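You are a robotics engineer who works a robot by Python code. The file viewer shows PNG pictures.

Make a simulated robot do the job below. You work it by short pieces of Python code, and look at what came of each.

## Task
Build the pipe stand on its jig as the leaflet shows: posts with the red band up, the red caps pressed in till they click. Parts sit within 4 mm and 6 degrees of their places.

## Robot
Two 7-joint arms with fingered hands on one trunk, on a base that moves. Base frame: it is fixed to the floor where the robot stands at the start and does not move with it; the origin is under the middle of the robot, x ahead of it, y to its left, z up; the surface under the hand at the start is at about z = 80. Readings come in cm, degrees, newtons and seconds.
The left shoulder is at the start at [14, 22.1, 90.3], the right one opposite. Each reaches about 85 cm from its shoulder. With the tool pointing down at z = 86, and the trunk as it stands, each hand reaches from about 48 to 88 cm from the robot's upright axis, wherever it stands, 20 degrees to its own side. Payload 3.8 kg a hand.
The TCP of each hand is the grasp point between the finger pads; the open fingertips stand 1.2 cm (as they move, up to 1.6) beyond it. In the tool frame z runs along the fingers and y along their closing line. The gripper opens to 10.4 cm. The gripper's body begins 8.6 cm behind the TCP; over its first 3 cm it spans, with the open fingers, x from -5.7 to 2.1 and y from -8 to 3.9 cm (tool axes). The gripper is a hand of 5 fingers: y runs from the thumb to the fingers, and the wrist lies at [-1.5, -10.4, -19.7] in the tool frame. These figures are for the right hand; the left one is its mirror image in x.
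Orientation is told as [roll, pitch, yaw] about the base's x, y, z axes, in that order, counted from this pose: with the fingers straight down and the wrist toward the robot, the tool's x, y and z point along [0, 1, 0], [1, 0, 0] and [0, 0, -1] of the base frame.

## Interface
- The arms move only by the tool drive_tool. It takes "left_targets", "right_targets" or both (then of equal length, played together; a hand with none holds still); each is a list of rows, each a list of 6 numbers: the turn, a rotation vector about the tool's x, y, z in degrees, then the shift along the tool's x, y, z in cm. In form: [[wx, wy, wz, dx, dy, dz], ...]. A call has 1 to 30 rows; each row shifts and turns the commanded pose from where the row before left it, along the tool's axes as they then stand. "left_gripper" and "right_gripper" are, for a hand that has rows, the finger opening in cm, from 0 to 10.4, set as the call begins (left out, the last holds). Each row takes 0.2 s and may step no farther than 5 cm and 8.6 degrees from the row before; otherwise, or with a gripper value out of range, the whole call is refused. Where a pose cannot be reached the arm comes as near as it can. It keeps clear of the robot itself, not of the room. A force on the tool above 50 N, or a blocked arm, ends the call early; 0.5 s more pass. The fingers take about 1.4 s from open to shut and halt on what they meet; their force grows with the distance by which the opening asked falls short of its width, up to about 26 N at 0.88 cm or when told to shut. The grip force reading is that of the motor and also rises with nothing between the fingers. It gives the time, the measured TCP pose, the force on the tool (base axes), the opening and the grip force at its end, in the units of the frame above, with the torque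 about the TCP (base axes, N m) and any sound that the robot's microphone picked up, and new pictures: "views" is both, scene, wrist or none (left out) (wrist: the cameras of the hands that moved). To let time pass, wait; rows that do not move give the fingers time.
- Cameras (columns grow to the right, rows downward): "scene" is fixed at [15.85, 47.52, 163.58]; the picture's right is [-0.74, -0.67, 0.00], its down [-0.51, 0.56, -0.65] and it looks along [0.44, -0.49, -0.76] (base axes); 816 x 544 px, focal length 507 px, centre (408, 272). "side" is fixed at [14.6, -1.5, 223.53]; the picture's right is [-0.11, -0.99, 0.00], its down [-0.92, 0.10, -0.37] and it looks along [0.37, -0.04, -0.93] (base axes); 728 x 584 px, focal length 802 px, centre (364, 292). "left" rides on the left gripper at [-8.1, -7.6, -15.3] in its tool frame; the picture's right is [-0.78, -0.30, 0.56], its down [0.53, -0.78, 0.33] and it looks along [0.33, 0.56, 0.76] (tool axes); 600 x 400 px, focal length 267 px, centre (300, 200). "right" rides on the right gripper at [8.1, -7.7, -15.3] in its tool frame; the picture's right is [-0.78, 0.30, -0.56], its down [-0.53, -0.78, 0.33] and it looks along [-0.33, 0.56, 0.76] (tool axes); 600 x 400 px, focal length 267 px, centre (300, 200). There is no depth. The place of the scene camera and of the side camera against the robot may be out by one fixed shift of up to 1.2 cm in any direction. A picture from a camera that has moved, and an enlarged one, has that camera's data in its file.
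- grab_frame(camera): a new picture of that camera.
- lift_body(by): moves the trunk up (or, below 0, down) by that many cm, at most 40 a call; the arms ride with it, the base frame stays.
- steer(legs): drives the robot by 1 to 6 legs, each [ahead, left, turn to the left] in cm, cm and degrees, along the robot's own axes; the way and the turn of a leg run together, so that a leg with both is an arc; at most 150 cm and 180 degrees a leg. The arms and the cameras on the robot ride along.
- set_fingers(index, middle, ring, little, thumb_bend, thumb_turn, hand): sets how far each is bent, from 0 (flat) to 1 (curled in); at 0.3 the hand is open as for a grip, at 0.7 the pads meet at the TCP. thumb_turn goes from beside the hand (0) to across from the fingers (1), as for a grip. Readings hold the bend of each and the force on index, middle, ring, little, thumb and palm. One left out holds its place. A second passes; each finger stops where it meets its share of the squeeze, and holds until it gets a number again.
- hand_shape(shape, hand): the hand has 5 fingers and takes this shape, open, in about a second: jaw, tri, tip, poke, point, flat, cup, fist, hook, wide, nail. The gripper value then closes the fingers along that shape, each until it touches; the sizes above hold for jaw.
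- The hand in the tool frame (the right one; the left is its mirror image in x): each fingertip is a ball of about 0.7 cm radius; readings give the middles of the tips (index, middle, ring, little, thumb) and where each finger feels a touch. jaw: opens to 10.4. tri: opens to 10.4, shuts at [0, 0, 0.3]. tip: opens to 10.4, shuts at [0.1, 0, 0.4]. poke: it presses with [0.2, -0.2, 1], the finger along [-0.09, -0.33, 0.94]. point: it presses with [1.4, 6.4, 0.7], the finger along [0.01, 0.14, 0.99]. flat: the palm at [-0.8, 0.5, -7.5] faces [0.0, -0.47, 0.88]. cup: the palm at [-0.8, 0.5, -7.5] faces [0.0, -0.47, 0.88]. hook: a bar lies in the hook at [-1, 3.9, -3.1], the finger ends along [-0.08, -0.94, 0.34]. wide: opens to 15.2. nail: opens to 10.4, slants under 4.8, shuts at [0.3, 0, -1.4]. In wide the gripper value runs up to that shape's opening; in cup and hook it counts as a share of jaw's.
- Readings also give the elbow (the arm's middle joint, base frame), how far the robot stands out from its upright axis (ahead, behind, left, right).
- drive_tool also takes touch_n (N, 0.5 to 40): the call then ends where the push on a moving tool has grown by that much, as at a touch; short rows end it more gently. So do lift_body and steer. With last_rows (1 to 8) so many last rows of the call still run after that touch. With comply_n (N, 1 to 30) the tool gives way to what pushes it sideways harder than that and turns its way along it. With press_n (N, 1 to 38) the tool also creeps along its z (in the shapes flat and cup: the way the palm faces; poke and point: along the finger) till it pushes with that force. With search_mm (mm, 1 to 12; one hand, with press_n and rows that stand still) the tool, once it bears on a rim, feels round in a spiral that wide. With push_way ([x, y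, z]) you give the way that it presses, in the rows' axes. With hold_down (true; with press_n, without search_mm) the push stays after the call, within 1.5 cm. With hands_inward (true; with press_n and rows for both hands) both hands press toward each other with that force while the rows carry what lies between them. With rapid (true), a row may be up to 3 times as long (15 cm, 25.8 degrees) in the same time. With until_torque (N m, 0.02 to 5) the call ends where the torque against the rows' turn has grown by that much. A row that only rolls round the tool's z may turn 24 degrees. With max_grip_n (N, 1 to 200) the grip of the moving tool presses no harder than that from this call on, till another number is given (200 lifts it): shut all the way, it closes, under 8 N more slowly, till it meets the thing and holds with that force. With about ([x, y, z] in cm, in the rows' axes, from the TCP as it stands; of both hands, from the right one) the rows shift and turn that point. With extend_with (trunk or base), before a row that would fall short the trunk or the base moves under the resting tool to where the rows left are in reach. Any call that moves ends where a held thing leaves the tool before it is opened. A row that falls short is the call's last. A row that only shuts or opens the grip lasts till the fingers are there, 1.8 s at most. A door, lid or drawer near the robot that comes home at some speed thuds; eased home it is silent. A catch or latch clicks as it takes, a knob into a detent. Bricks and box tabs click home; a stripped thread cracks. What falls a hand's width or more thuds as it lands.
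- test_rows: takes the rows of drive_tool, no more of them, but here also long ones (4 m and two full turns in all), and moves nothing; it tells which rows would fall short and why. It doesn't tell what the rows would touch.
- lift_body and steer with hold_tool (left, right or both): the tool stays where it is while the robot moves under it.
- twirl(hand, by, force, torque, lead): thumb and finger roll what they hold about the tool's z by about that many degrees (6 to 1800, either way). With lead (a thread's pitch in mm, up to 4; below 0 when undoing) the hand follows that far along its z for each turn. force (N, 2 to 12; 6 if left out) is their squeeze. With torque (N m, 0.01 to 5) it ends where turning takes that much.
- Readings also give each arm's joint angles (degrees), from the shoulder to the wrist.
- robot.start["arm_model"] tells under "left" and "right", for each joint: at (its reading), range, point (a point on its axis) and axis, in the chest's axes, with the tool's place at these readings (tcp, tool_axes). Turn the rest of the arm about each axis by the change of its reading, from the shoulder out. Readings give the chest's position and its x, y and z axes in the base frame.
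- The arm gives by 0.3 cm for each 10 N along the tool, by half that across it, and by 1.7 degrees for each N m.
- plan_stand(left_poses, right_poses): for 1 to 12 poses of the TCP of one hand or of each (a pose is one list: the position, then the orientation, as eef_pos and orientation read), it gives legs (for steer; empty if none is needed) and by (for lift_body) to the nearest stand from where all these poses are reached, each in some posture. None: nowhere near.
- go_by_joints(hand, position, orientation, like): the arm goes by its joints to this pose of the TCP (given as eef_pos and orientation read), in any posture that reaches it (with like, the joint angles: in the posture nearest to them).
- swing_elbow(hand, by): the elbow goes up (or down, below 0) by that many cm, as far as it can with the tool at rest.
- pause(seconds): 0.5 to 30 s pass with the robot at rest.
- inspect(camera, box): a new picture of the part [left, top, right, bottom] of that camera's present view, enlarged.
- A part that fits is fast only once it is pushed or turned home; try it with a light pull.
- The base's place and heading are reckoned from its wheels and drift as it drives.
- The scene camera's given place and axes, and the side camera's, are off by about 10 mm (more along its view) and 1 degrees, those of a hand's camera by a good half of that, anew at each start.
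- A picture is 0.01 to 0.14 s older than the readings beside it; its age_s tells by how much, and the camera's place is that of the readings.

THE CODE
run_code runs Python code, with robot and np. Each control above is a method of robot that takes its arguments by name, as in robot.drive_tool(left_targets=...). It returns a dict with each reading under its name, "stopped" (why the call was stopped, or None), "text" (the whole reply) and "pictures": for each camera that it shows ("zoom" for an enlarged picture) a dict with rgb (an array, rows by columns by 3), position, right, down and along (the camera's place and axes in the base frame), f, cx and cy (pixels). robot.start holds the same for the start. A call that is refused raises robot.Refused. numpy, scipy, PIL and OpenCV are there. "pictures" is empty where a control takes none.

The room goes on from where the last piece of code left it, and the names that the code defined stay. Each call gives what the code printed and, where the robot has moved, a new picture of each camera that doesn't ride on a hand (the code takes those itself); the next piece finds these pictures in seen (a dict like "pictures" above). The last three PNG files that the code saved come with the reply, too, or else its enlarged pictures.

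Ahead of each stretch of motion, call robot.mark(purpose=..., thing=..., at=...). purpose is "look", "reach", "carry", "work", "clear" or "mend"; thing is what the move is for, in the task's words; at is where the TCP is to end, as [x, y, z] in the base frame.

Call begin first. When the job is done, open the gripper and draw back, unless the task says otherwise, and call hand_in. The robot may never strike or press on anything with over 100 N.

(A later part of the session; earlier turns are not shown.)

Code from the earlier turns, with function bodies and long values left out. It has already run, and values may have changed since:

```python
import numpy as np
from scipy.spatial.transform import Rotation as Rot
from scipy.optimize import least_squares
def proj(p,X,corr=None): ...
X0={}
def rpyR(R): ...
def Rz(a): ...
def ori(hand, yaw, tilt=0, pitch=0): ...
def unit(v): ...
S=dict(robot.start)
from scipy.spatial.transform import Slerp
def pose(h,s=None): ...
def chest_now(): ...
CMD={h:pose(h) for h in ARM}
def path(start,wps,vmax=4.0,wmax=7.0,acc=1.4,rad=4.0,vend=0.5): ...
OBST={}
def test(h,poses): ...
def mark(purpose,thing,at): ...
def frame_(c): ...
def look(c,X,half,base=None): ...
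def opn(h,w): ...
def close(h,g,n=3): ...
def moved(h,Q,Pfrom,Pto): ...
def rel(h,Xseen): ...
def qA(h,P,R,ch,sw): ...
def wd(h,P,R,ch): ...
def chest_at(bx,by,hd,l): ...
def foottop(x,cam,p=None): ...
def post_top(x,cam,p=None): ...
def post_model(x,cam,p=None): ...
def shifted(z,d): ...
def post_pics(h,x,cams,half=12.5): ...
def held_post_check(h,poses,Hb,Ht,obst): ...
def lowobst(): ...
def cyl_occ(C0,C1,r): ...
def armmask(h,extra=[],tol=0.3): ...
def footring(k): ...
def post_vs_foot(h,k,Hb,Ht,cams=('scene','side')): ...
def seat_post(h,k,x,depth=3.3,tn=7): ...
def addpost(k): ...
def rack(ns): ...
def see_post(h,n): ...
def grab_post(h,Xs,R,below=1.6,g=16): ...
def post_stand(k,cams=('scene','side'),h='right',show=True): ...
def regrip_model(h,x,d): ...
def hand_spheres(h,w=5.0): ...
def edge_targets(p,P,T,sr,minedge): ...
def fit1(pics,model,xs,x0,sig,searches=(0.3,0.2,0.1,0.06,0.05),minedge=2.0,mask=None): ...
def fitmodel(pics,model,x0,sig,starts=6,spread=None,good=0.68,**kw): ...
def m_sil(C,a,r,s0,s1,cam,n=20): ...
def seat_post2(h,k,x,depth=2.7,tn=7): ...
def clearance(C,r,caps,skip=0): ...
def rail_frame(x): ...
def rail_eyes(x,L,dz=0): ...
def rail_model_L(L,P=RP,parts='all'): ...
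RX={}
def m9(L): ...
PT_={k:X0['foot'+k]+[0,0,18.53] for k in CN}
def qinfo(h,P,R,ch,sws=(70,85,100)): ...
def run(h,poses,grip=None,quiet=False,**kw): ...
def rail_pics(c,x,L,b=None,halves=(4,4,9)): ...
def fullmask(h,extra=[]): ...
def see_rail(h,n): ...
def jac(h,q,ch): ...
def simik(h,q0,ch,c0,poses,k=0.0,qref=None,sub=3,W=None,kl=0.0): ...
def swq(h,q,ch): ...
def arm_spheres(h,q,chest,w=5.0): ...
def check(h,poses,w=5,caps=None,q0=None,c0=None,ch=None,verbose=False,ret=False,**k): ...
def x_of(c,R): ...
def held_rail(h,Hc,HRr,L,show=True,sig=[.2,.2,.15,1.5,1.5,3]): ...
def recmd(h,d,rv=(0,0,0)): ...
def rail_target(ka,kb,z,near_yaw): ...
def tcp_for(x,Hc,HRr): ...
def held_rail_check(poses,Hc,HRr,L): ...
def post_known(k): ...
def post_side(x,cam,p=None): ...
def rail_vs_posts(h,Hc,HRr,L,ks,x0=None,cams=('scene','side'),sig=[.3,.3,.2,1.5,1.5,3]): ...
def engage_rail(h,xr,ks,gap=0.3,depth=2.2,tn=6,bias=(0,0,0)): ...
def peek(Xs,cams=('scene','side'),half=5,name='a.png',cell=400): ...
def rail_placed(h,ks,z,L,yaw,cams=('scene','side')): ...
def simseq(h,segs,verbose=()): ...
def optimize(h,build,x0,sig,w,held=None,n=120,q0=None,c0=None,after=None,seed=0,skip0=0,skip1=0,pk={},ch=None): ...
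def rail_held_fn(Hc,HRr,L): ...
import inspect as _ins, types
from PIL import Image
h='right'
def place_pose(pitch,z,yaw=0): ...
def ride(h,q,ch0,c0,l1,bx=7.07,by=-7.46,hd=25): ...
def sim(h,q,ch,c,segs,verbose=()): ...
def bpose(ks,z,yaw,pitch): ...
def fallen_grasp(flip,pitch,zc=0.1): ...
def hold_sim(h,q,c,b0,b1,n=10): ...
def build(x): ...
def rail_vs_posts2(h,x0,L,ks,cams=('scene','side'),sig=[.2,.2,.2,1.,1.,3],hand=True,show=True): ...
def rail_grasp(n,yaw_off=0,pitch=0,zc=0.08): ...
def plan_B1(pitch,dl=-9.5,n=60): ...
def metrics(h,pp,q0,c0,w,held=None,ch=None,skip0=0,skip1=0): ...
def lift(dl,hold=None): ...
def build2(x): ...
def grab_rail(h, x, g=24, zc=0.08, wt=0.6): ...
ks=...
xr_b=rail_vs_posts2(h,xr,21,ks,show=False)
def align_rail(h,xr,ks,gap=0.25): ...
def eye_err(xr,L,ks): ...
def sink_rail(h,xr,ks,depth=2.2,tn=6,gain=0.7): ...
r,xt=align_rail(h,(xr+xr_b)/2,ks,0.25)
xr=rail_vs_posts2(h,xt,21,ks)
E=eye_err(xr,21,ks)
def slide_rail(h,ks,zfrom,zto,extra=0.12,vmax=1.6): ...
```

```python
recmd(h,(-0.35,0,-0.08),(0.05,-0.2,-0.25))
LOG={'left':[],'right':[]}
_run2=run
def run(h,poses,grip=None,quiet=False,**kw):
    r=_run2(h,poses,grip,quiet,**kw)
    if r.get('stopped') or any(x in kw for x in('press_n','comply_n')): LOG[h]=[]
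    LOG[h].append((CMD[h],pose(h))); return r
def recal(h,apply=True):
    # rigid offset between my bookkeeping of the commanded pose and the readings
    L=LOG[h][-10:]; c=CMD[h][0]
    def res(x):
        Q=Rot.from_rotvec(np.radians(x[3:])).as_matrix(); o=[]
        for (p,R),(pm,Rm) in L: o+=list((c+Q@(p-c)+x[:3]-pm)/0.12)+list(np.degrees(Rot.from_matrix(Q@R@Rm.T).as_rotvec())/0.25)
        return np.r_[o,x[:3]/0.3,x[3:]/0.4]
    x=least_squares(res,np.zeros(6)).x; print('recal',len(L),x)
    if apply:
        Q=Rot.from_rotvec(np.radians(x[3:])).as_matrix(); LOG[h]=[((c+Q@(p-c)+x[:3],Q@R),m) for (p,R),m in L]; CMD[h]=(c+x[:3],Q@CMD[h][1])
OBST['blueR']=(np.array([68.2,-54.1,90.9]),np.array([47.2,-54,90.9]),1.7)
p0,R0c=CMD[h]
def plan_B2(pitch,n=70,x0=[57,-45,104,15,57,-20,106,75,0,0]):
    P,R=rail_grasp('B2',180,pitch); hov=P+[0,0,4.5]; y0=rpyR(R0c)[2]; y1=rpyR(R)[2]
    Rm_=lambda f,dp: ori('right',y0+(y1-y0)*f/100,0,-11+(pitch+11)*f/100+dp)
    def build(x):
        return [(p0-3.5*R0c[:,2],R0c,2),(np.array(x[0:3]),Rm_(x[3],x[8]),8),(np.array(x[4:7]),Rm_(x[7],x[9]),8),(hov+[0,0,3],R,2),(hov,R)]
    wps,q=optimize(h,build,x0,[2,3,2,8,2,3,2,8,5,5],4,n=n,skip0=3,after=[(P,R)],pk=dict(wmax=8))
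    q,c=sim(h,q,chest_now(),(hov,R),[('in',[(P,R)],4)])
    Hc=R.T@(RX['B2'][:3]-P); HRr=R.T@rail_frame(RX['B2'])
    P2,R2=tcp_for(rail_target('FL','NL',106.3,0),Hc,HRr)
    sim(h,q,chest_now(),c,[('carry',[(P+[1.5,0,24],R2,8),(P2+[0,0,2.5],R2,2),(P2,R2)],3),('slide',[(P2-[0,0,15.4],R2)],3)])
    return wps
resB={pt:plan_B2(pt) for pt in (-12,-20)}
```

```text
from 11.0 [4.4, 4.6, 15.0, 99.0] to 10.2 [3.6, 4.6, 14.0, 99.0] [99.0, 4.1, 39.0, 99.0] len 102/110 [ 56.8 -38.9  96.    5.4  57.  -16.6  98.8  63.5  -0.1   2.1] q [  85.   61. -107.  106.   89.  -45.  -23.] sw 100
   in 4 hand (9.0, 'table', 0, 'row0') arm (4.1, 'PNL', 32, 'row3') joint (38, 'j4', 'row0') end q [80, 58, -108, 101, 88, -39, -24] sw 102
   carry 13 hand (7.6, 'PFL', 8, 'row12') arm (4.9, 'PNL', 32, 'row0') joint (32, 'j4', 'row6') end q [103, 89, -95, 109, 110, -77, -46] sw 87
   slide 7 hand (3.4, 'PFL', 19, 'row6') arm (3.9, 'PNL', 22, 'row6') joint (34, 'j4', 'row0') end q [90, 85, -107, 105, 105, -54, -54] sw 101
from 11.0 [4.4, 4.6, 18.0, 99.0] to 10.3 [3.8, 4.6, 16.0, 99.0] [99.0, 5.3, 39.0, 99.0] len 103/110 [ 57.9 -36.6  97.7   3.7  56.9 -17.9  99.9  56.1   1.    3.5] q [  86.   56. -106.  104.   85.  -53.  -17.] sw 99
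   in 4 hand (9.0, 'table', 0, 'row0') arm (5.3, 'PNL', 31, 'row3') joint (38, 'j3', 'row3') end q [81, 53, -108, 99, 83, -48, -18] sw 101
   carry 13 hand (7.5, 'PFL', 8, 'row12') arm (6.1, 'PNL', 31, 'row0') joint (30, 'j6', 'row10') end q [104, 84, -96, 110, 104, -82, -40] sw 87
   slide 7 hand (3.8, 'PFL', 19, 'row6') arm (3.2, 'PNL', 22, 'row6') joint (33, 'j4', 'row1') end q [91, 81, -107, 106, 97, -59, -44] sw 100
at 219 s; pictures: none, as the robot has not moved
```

```python
pp=path(CMD[h],resB[-12],wmax=8); t=test(h,pp); print(len(pp),check(h,pp[2:],w=3.8,q0=None) if False else check(h,pp,w=3.8),t)
print(np.array([np.r_[p,rpyR(R_)] for p,R_ in pp]).round(1))
if 'every row' in t:
    mark('clear','right blue rail',CMD[h][0]); opn(h,3.8)
    mark('reach','second blue rail',pp[-1][0]); r=run(h,pp)
    if not r['stopped']: x=see_rail(h,'B2')
```

```text
29 hand (0.0, 'blueR', 4, 'row0') arm (4.6, 'PFR', 22, 'row0') joint (13, 'j4', 'row13') end q [85, 61, -106, 106, 89, -45, -23] sw 99 every row is in reach
[[ 57.7 -54.5  92.1  -0.   10.7 -91.9]
 [ 57.6 -53.7  94.3  -0.   10.8 -91.3]
 [ 57.4 -50.   94.8  -0.   10.9 -89. ]
 [ 57.2 -46.1  95.2  -0.   11.  -86.6]
 [ 57.  -42.2  95.6   0.   11.1 -82.7]
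 [ 56.9 -38.4  96.1   0.1  11.1 -75.8]
 [ 56.8 -35.9  96.4   0.2  11.  -67.9]
 [ 56.9 -34.2  96.6   0.3  10.9 -60. ]
 [ 56.9 -32.6  96.8   0.3  10.8 -52.2]
 [ 56.9 -30.9  97.    0.4  10.6 -44.3]
 [ 56.9 -29.2  97.2   0.4  10.5 -36.4]
 [ 56.9 -27.6  97.4   0.4  10.3 -28.5]
 [ 56.9 -25.9  97.6   0.4  10.2 -20.6]
 [ 56.9 -24.2  97.8   0.4  10.1 -12.7]
 [ 57.  -22.6  98.    0.3   9.9  -4.9]
 [ 57.  -20.9  98.3   0.3   9.8   3. ]
 [ 57.  -19.2  98.4   0.2   9.7  10.9]
 [ 56.9 -17.7  98.4   0.    9.7  18.7]
 [ 56.7 -16.3  98.   -0.1   9.7  26.6]
 [ 56.5 -15.   97.3  -0.2   9.9  34.5]
 [ 56.2 -13.9  96.4  -0.3  10.2  42.3]
 [ 55.8 -12.8  95.4  -0.4  10.5  50.2]
 [ 55.5 -11.7  94.4  -0.4  10.8  58.1]
 [ 55.1 -10.6  93.4  -0.3  11.1  66. ]
 [ 54.7  -9.5  92.4  -0.3  11.4  73.9]
 [ 54.4  -8.3  91.4  -0.2  11.7  81.7]
 [ 54.1  -7.4  90.5  -0.   11.9  88.2]
 [ 54.   -7.2  88.4   0.   12.   89.8]
 [ 54.   -7.2  87.4   0.   12.   89.8]]
Traceback (most recent call last):
  File "code124", line 5, in <module>
    mark('clear','right blue rail',CMD[h][0]); opn(h,3.8)
                                               ~~~^^^^^^^
  File "code47", line 14, in opn
    r=upd(robot.drive_tool(**{h+'_targets':Z,h+'_gripper':w})); brief(h,r); return r
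  File "code29", line 5, in upd
    S=dict(S); S.update({k:v for k,v in r.items() if k not in('pictures',)}); LOG.append({k:v for k,v in r.items() if k!='pictures'}); return r
                                                                              ^^^^^^^^^^
AttributeError: 'dict' object has no attribute 'append'
at 220 s; pictures: scene, side
```

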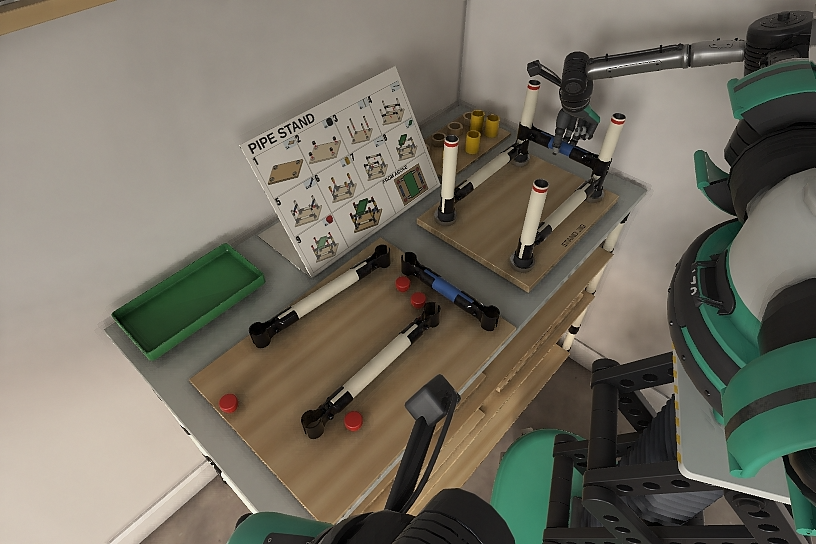

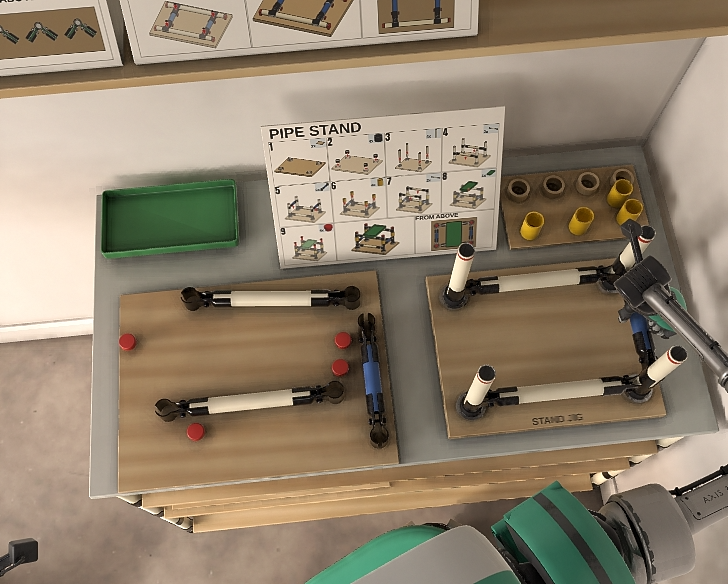

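```python
LOG=[]; CLOG={'left':[],'right':[]}
def run(h,poses,grip=None,quiet=False,**kw):
    r=_run2(h,poses,grip,quiet,**kw)
    if r.get('stopped') or any(x in kw for x in('press_n','comply_n')): CLOG[h]=[]
    CLOG[h].append((CMD[h],pose(h))); return r
def recal(h,apply=True):
    L=CLOG[h][-10:]; c=CMD[h][0]
    def res(x):
        Q=Rot.from_rotvec(np.radians(x[3:])).as_matrix(); o=[]
        for (p,R),(pm,Rm) in L: o+=list((c+Q@(p-c)+x[:3]-pm)/0.12)+list(np.degrees(Rot.from_matrix(Q@R@Rm.T).as_rotvec())/0.25)
        return np.r_[o,x[:3]/0.3,x[3:]/0.4]
    x=least_squares(res,np.zeros(6)).x; print('recal',len(L),x)
    if apply:
        Q=Rot.from_rotvec(np.radians(x[3:])).as_matrix(); CLOG[h]=[((c+Q@(p-c)+x[:3],Q@R),m) for (p,R),m in L]; CMD[h]=(c+x[:3],Q@CMD[h][1])
print(S['right_width'],pose(h)[0],CMD[h][0])
if S['right_width']>3.6:
    mark('reach','second blue rail',pp[-1][0]); r=run(h,pp)
    if not r['stopped']: x=see_rail(h,'B2')
```

```text
3.77 [ 57.62 -54.26  90.89] [ 57.7  -54.23  90.82]
t226.3 right p [54.05 -7.15 87.17] rpy [ 0.1 12.1 89.8] err [ 0.01  0.06 -0.21] [-0.1   0.1  -0.01] F [-0.1, 0.5, 0.5] w 3.81 g 0.1 ff [0.1, 0.0, 0.0, 0.0, 0.0, 0.0] sw 103 elb [44.04, -41.03, 122.49] lift -32.2
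   > right joints allow a turn about the tool's z of: [170.0, -160.0]
[54.13 -7.32 82.79 -0.35  0.01  0.08] [ 0.09 -0.12 -0.01 -0.14  0.   -0.04] {'inl': 0.66, 'n': 203, 'sd': array([0.01, 0.01, 0.02, 0.06, 0.05, 0.09])}
at 226 s; pictures: scene, side, a.png
```

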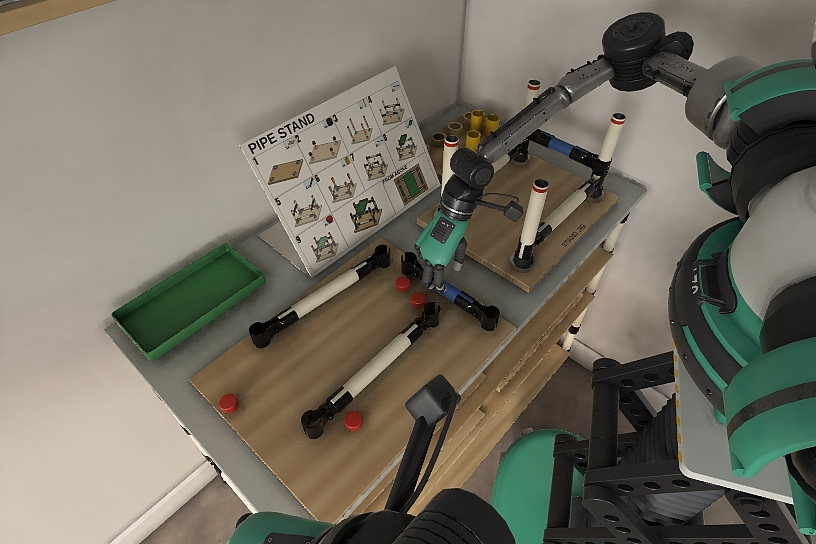

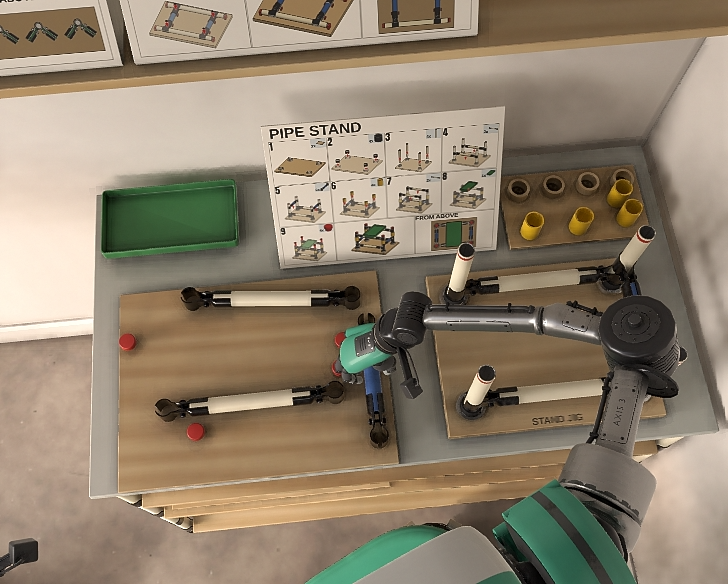

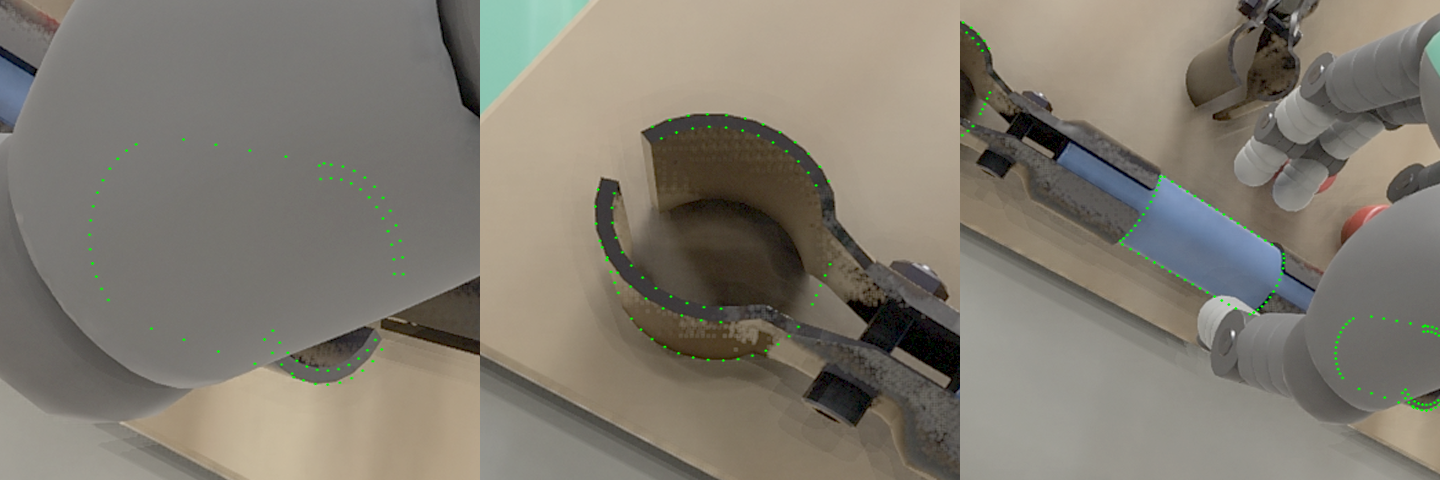

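```python
b=frame_(h); p,Rm=pose(h)
z=look(h,p+Rm@np.array([0.9,3.2,-2.5]),5,b)
import cv2
img=np.clip(255*(z['rgb']/255.)**0.6,0,255).astype(np.uint8); img=cv2.resize(img,None,fx=2,fy=2,interpolation=cv2.INTER_CUBIC)
for yy in range(0,8):
    pts=np.array([proj(z,p+Rm@np.array([0.95,yy,zz])) for zz in (-7,1)])*2; cv2.line(img,tuple(pts[0].astype(int)),tuple(pts[1].astype(int)),(255,255,0),1); cv2.putText(img,'y%d'%yy,tuple(pts[1].astype(int)),0,0.5,(255,0,0),1)
for zz in range(-7,2):
    pts=np.array([proj(z,p+Rm@np.array([0.95,yy,zz])) for yy in (0,7)])*2; cv2.line(img,tuple(pts[0].astype(int)),tuple(pts[1].astype(int)),(0,255,255),1); cv2.putText(img,'z%d'%zz,tuple(pts[1].astype(int)),0,0.5,(0,0,255),1)
Image.fromarray(img).save('a.png'); print(S['right_fingertips'])
xR3,inf=fitmodel(rail_pics('side',RX['R3'],30)+rail_pics('scene',RX['R3'],30),rail_model_L(30),RX['R3'],[.2,.2,.03,.3,.05,.1],mask=fullmask(h),starts=2); print(xR3,xR3-RX['R3'],inf['inl'],rail_eyes(xR3,30))
```

```text
[[0.81, 2.56, 0.36], [-0.84, 2.65, 0.46], [-2.56, -0.67, -5.55], [-3.55, -0.7, -6.19], [0.11, -2.67, 0.31]]
[52.34 14.74 82.84 89.94 -0.01  0.07] [-0.  0. -0. -0.  0.  0.] 0.73 [array([52.36, 29.74, 82.84]), array([52.33, -0.26, 82.85])]
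at 226 s; pictures: a.png
```

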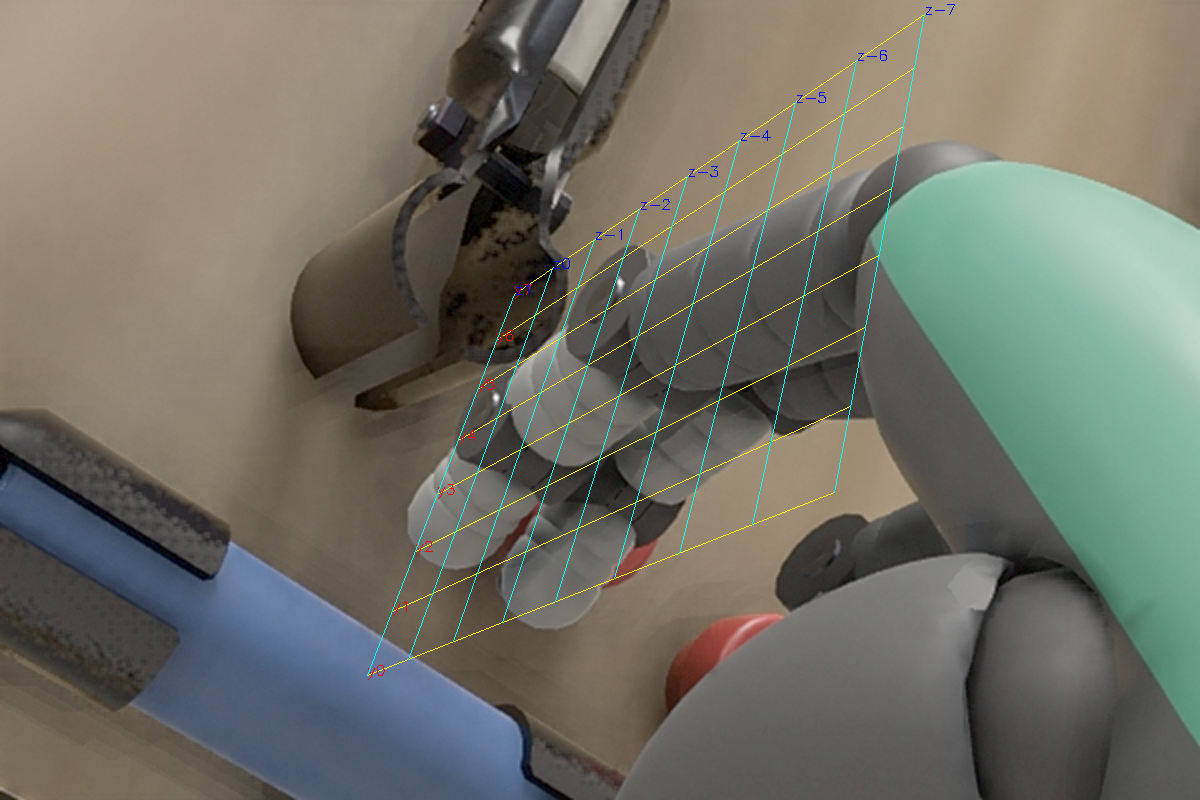

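```python
def grab_rail(h,x,g=24,zc=0.08,wt=0.6,R=None):
    p,Rm=pose(h); R=CMD[h][1] if R is None else R; dyaw=((x[3]-90-rpyR(R)[2]+90)%180)-90; R=Rz(dyaw)@R
    tg=wt*rel(h,x[:3])+(1-wt)*x[:3]-R@np.array([0,0.03,zc]); pp=path(CMD[h],[(tg-2.2*unit(R[:,2]+[0,0,-1]),R,1),(tg,R)]); print(dyaw,check(h,pp,w=4))
    r=run(h,pp)
    if r['stopped']: return None,None
    close(h,g); p,Rm=pose(h); print(S[h+'_fingertips'],S[h+'_touch'])
    return Rm.T@(x[:3]-p),Rm.T@rail_frame(x)
xs=x.copy(); xs[:2]=0.6*x[:2]+0.4*RX['B2'][:2]
Hc,HRr=grab_rail(h,xs,wt=0.4,R=ori('right',89.7,0,-7)); print(Hc)
Hc,HRr=held_rail(h,Hc,HRr,21); print(Hc)
```

```text
-0.04917692547110164 hand (9.0, 'table', 0, 'row0') arm (3.5, 'PNL', 33, 'row3') joint (35, 'j3', 'row0') end q [82, 59, -112, 101, 94, -33, -30] sw 104
t227.6 right p [54.12 -7.38 82.82] rpy [ 0.1  7.2 89.8] err [ 0.03 -0.07 -0.14] [-0.2   0.1   0.14] F [0.3, 0.7, -1.1] w 3.81 g 0.0 ff [0.0, 0.0, 0.0, 0.0, 0.0, 0.0] sw 104 elb [43.64, -41.12, 120.49] lift -32.2
   > right joints allow a turn about the tool's z of: [10.0, -150.0]
t230.3 right p [54.1  -7.37 82.78] rpy [ 0.1  7.1 89.8] err [ 0.01 -0.06 -0.18] [-0.1   0.1   0.14] F [-2.0, -1.1, -0.8] w 1.66 g 24.0 ff [12.8, 10.9, 0.0, 0.0, 23.3, 0.0] sw 104 elb [43.64, -41.12, 120.49] lift -32.2
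   > right joints allow a turn about the tool's z of: [10.0, -150.0]
[[0.88, 1.65, 0.47], [-0.87, 1.55, 0.41], [-2.61, -0.5, -6.54], [-3.75, -0.46, -7.03], [-0.04, -1.87, 0.36]] [[0.72, 1.22, 0.23], [-0.91, 1.2, 0.32], None, None, [0.05, -1.49, 0.15]]
[ 0.01  0.1  -0.02]
held [54.09 -7.47 82.81 -0.32 -0.04 -0.6 ] [-0.   -0.2   0.02  0.03 -0.05 -0.68] {'inl': 0.71, 'n': 180, 'sd': array([0.01, 0.02, 0.05, 0.16, 0.34, 0.22])}
[ 0.01 -0.1  -0.01]
at 230 s; pictures: scene, side, a.png
```

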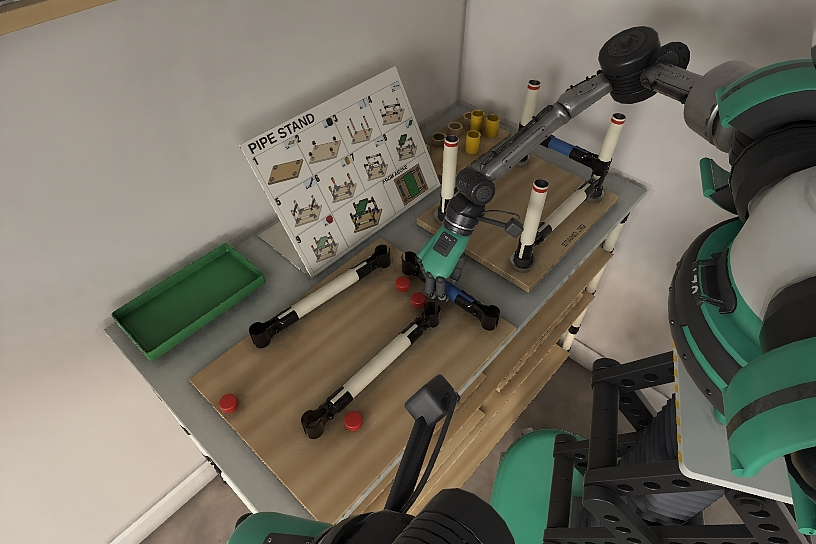

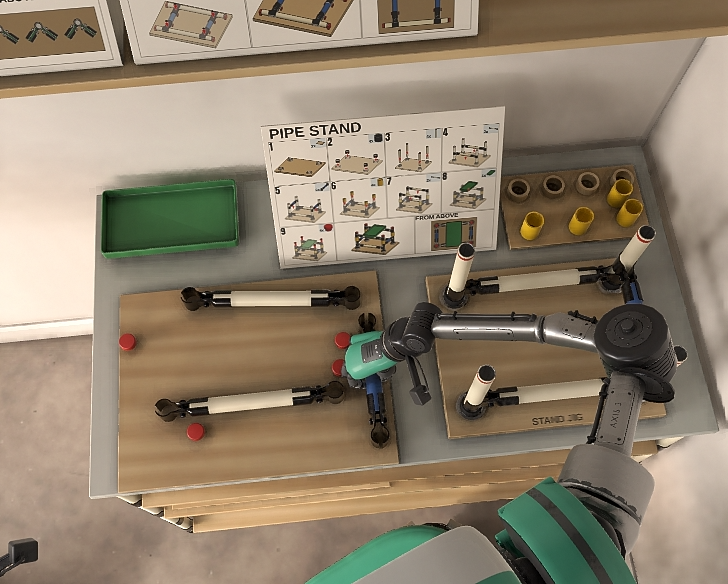

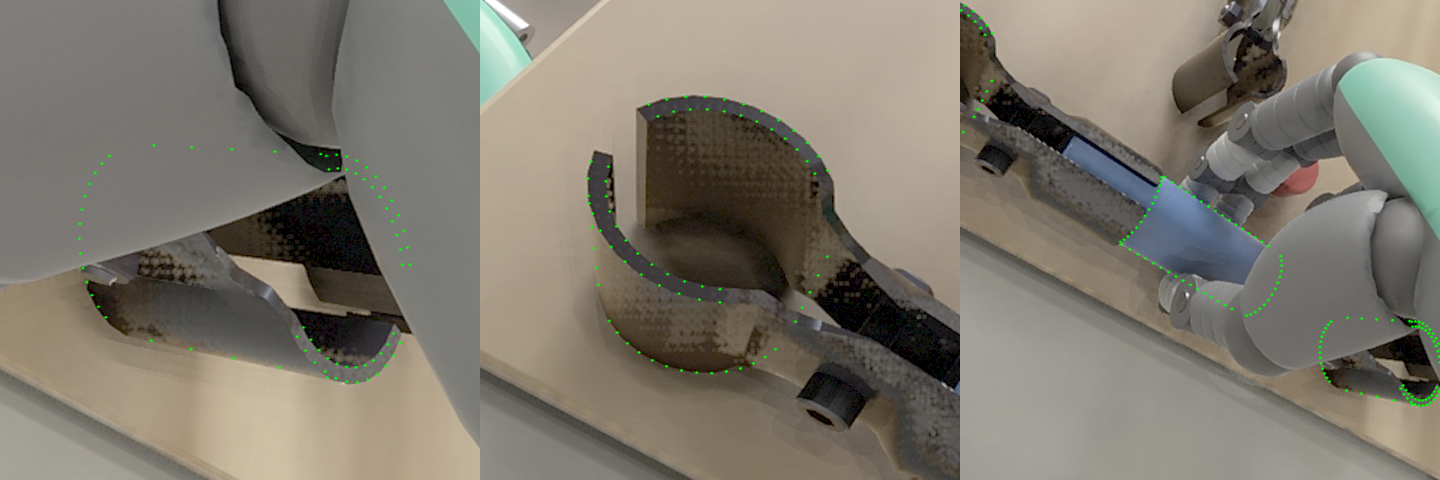

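```python
ks=('FL','NL'); P,R=CMD[h]; P2,R2=tcp_for(rail_target('FL','NL',106.1,0),Hc,HRr)
w2=[(P+[0,0,5],R,3),(P2+[-0.8,7.5,3.2],R2,8),(P2+[0,1.0,1.8],R2,2),(P2,R2)]
pp=path(CMD[h],w2,vmax=3.2,acc=0.9); hc=held_rail_check(pp[3:-3],Hc,HRr,21); t=test(h,pp); print(len(pp),check(h,pp,w=3),hc,t)
print(np.array([p for p,R_ in pp]).round(1))
if hc[0]>1.2 and 'every row' in t:
    mark('carry','blue rail',P2); r=run(h,pp+[pp[-1]]*2); print(S['right_touch'],S['right_width'])
    p,Rm=pose(h); xr=rail_vs_posts2(h,x_of(p+Rm@Hc,Rm@HRr),21,ks,sig=[.3,.3,.2,1.5,1.5,3])
```

```text
14 hand (7.3, 'PFL', 8, 'row13') arm (4.1, 'PNL', 33, 'row0') joint (31, 'j4', 'row5') end q [104, 91, -98, 109, 114, -73, -50] sw 88 (3.3, 'PNL', 7) every row is in reach
[[ 54.1  -7.3  84. ]
 [ 54.1  -7.3  86. ]
 [ 54.2  -7.8  88.7]
 [ 54.6  -8.9  91.7]
 [ 55.  -10.2  94.6]
 [ 55.4 -11.4  97.5]
 [ 55.8 -12.6 100.5]
 [ 56.2 -13.9 103.4]
 [ 56.6 -15.1 106.3]
 [ 57.  -17.3 108.5]
 [ 57.4 -20.2 108.5]
 [ 57.7 -22.4 107.9]
 [ 57.8 -23.5 106.8]
 [ 57.8 -23.9 106.1]]
t233.6 right p [ 57.6  -23.92 106.11] rpy [ 0.1  6.7 89.9] err [-0.18 -0.02  0.04] [-0.2   0.04  0.22] F [0.1, -0.5, -4.0] w 1.66 g 24.6 ff [11.7, 12.4, 0.0, 0.0, 23.3, 0.1] sw 88 elb [33.24, -52.03, 125.16] lift -32.2
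   > right joints allow a turn about the tool's z of: [200.0, -140.0]
[[0.86, 1.17, 0.27], [-0.79, 1.18, 0.34], None, None, [-0.06, -1.5, 0.21]] 1.66
rail [ 57.7  -23.98 106.04   1.4    0.68  -0.39   0.03   0.08  -0.06   0.01   0.01   0.05  -0.03] 0.67
  eye bottom - top of FL [-0.03  0.34  0.74] top [ 68.25 -24.07 103.43]
  eye bottom - top of NL [-0.13 -0.3   0.5 ] top [ 47.35 -23.95 103.42]
at 234 s; pictures: scene, side, a.png
```

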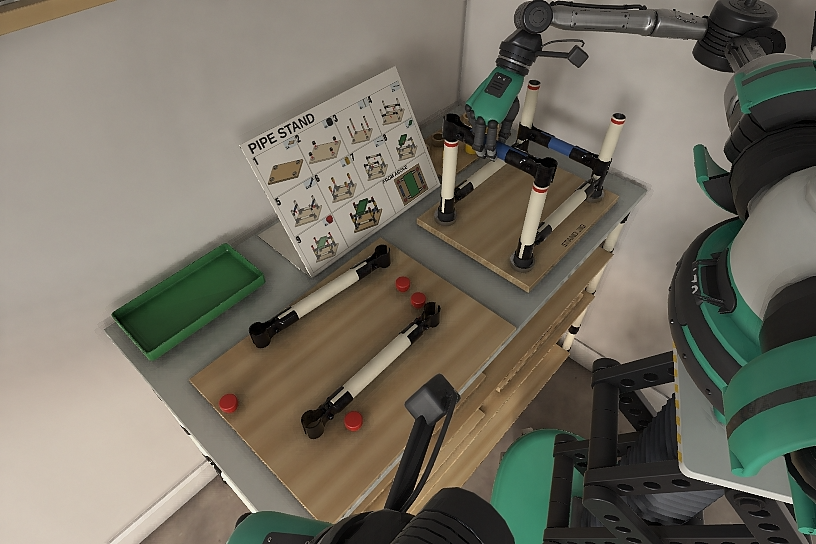

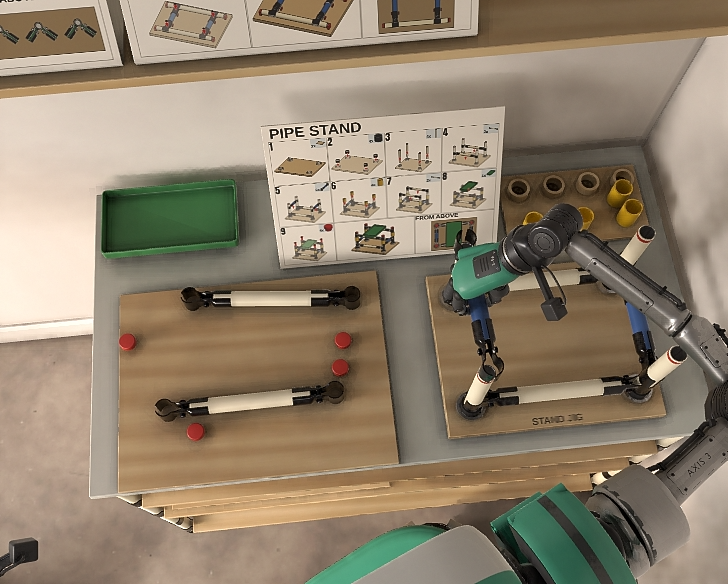

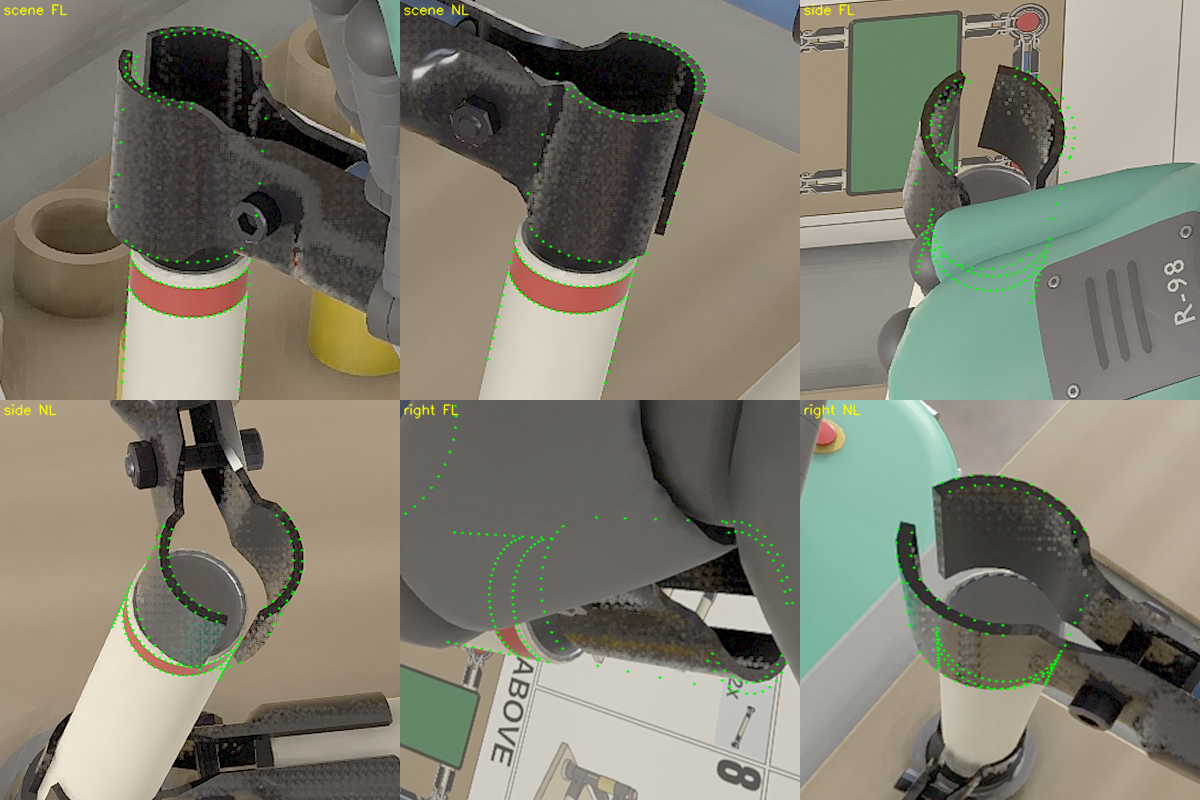

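```python
x1=xr.copy(); x1[1]+=0.12; x1[3]+=1.2; x1[4]=0
xr=rail_vs_posts2(h,x1,21,ks,sig=[.15,.15,.15,.7,.7,2])
```

```text
rail [ 57.7  -23.86 106.11   2.12   1.11  -0.4    0.03   0.05  -0.04  -0.    -0.     0.     0.  ] 0.76
  eye bottom - top of FL [-0.02  0.59  0.89] top [ 68.25 -24.07 103.43]
  eye bottom - top of NL [-0.11 -0.31  0.49] top [ 47.36 -23.95 103.42]
at 234 s; pictures: a.png
```

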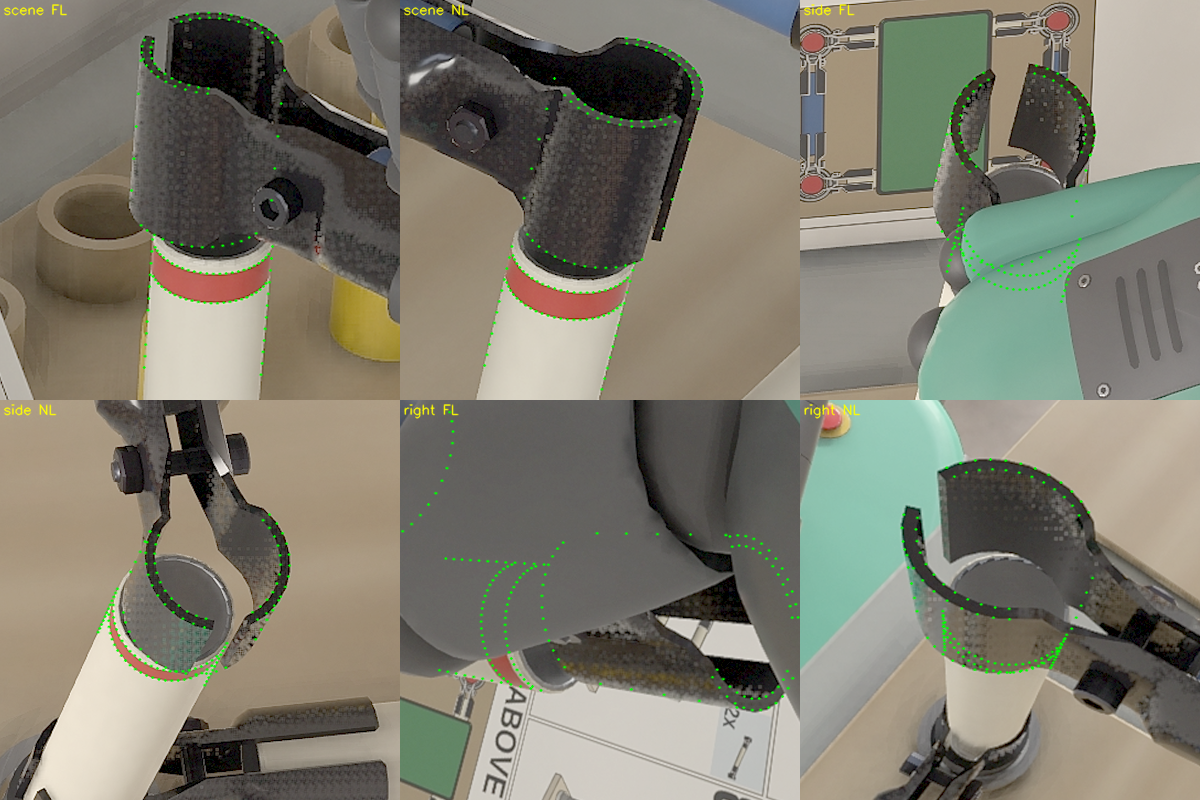

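```python
_src=_ins.getsource(rail_vs_posts2).replace("starts=3,good=0.6","starts=5,good=0.73"); exec(_src)
r,xt=align_rail(h,xr,ks,0.25)
xr=rail_vs_posts2(h,xt,21,ks); E=eye_err(xr,21,ks)
if np.abs(E[:,1]).max()<0.2 and abs(E[:,0].mean())<0.16 and E[:,2].min()>0.05:
    r,dep=sink_rail(h,xr,ks,gain=0.9); peek([PT_[k] for k in ks],half=4.5,name='b.png')
```

```text
t234.6 right p [ 58.02 -23.97 105.55] rpy [ 1.2  6.3 87.6] err [ 0.14  0.09 -0.09] [-0.16  0.01  0.26] F [-0.2, 0.6, -4.3] w 1.66 g 24.0 ff [12.0, 12.3, 0.1, 0.1, 23.5, 0.0] sw 89 elb [33.24, -52.03, 125.16] lift -32.2
   > right joints allow a turn about the tool's z of: [200.0, -140.0]
rail [ 57.91 -23.96 105.7    0.02   0.17  -0.06   0.06  -0.05  -0.12   0.     0.     0.     0.  ] 0.73
  eye bottom - top of FL [0.16 0.11 0.3 ] top [ 68.25 -24.07 103.43]
  eye bottom - top of NL [ 0.05 -0.03  0.25] top [ 47.36 -23.94 103.42]
t236.6 right p [ 57.88 -24.04 103.07] rpy [ 1.2  6.3 87. ] err [ 0.1   0.06 -0.1 ] [-0.21 -0.14 -0.  ] F [-0.5, -0.7, -2.9] w 1.68 g 24.4 ff [11.7, 12.5, 0.1, 0.1, 23.6, 0.1] sw 91 elb [33.05, -52.29, 124.99] lift -32.2
   > right joints allow a turn about the tool's z of: [190.0, -140.0]
eyes on the posts by 2.21 [0.03, -0.02, 0.04]
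at 237 s; pictures: scene, side, a.png, b.png
```

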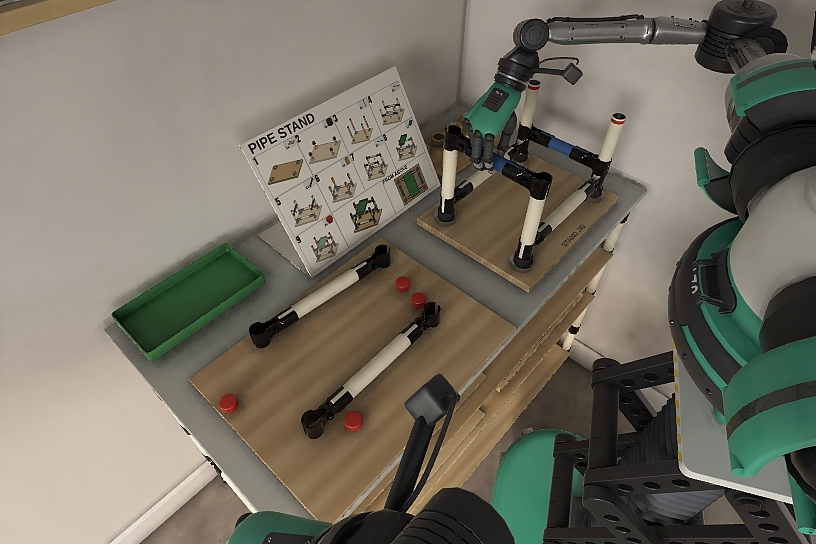

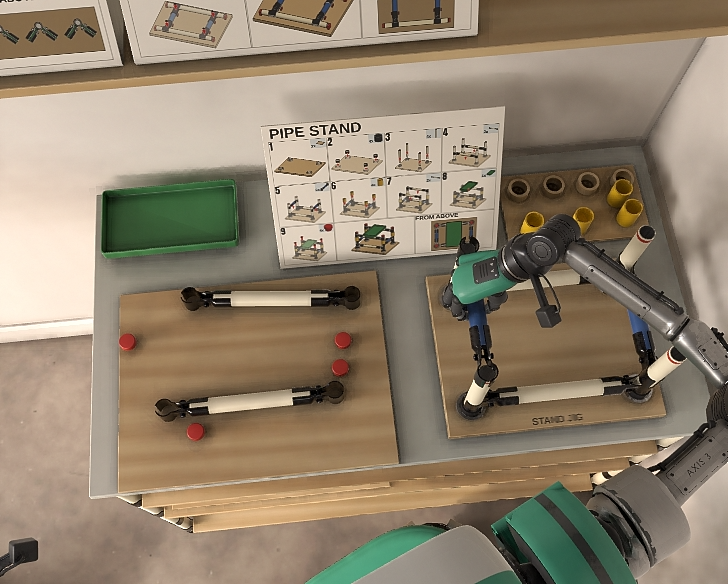

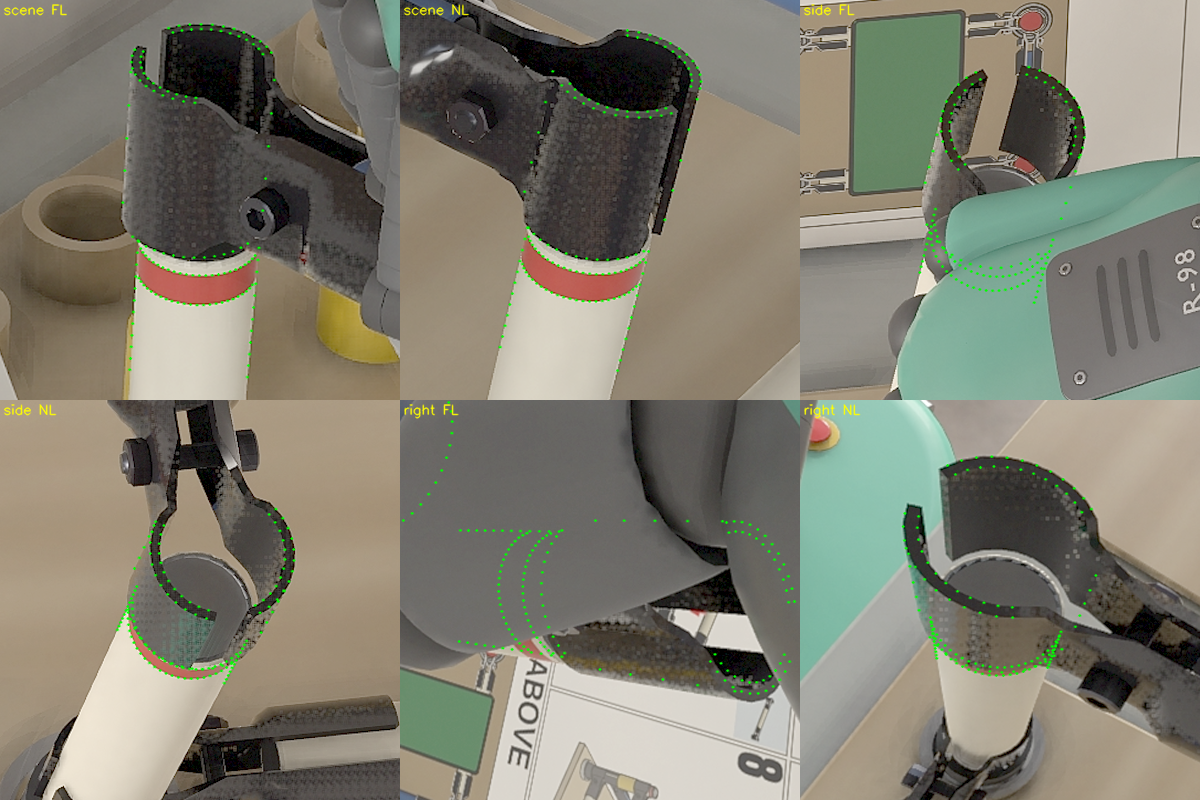

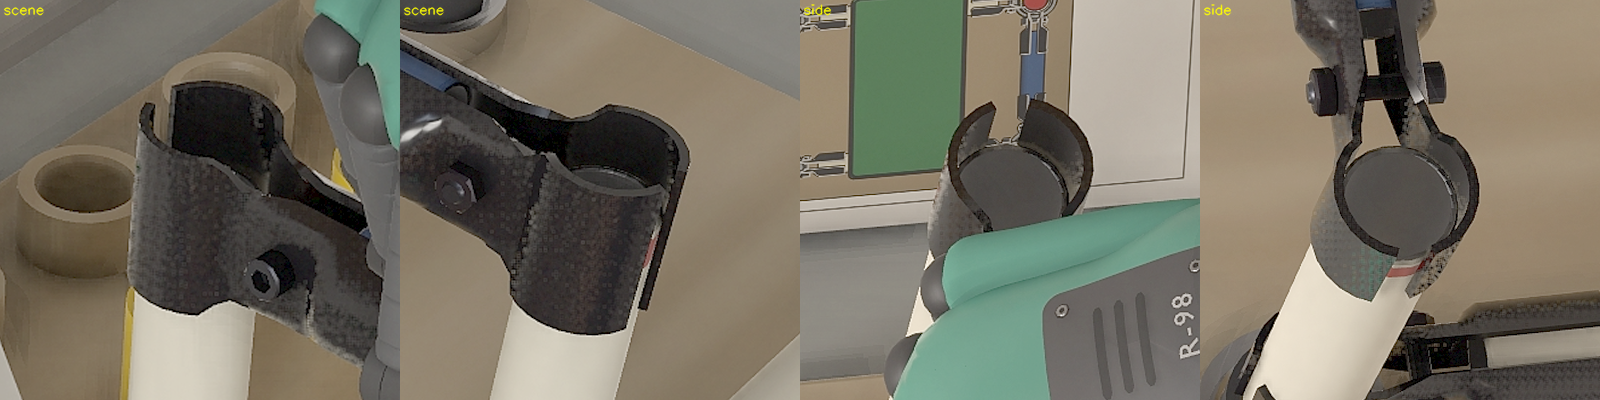

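```python
r=slide_rail(h,ks,103.23,90.9); xp=rail_placed(h,ks,90.9,21,0)
OBST['blueL']=(np.array([68.3,-24.1,90.9]),np.array([47.3,-24,90.9]),1.7); recal(h)
```

```text
hand (3.1, 'PFL', 19, 'row9') arm (4.2, 'PNL', 22, 'row9') joint (35, 'j4', 'row0') end q [83, 86, -102, 103, 113, -50, -59] sw 102 every row is in reach
t238.9 right p [ 58.02 -24.15  90.7 ] rpy [ 1.1  6.2 86.8] err [ 0.23 -0.03 -0.02] [-0.12 -0.24 -0.19] F [0.2, -1.9, -1.5] w 1.01 g 24.2 ff [12.8, 5.6, 6.5, 0.0, 19.6, 0.0] sw 102 elb [34.78, -50.95, 123.46] lift -32.2
   > right joints allow a turn about the tool's z of: [190.0, -140.0]
placed [ 57.93 -24.05  90.91  -0.44   0.07   0.05] off [ 0.11  0.01  0.01 -0.09  0.07  0.05] 0.37
recal 6 [ 0.06 -0.   -0.07 -0.17 -0.04  0.07]
at 239 s; pictures: scene, side, a.png
```

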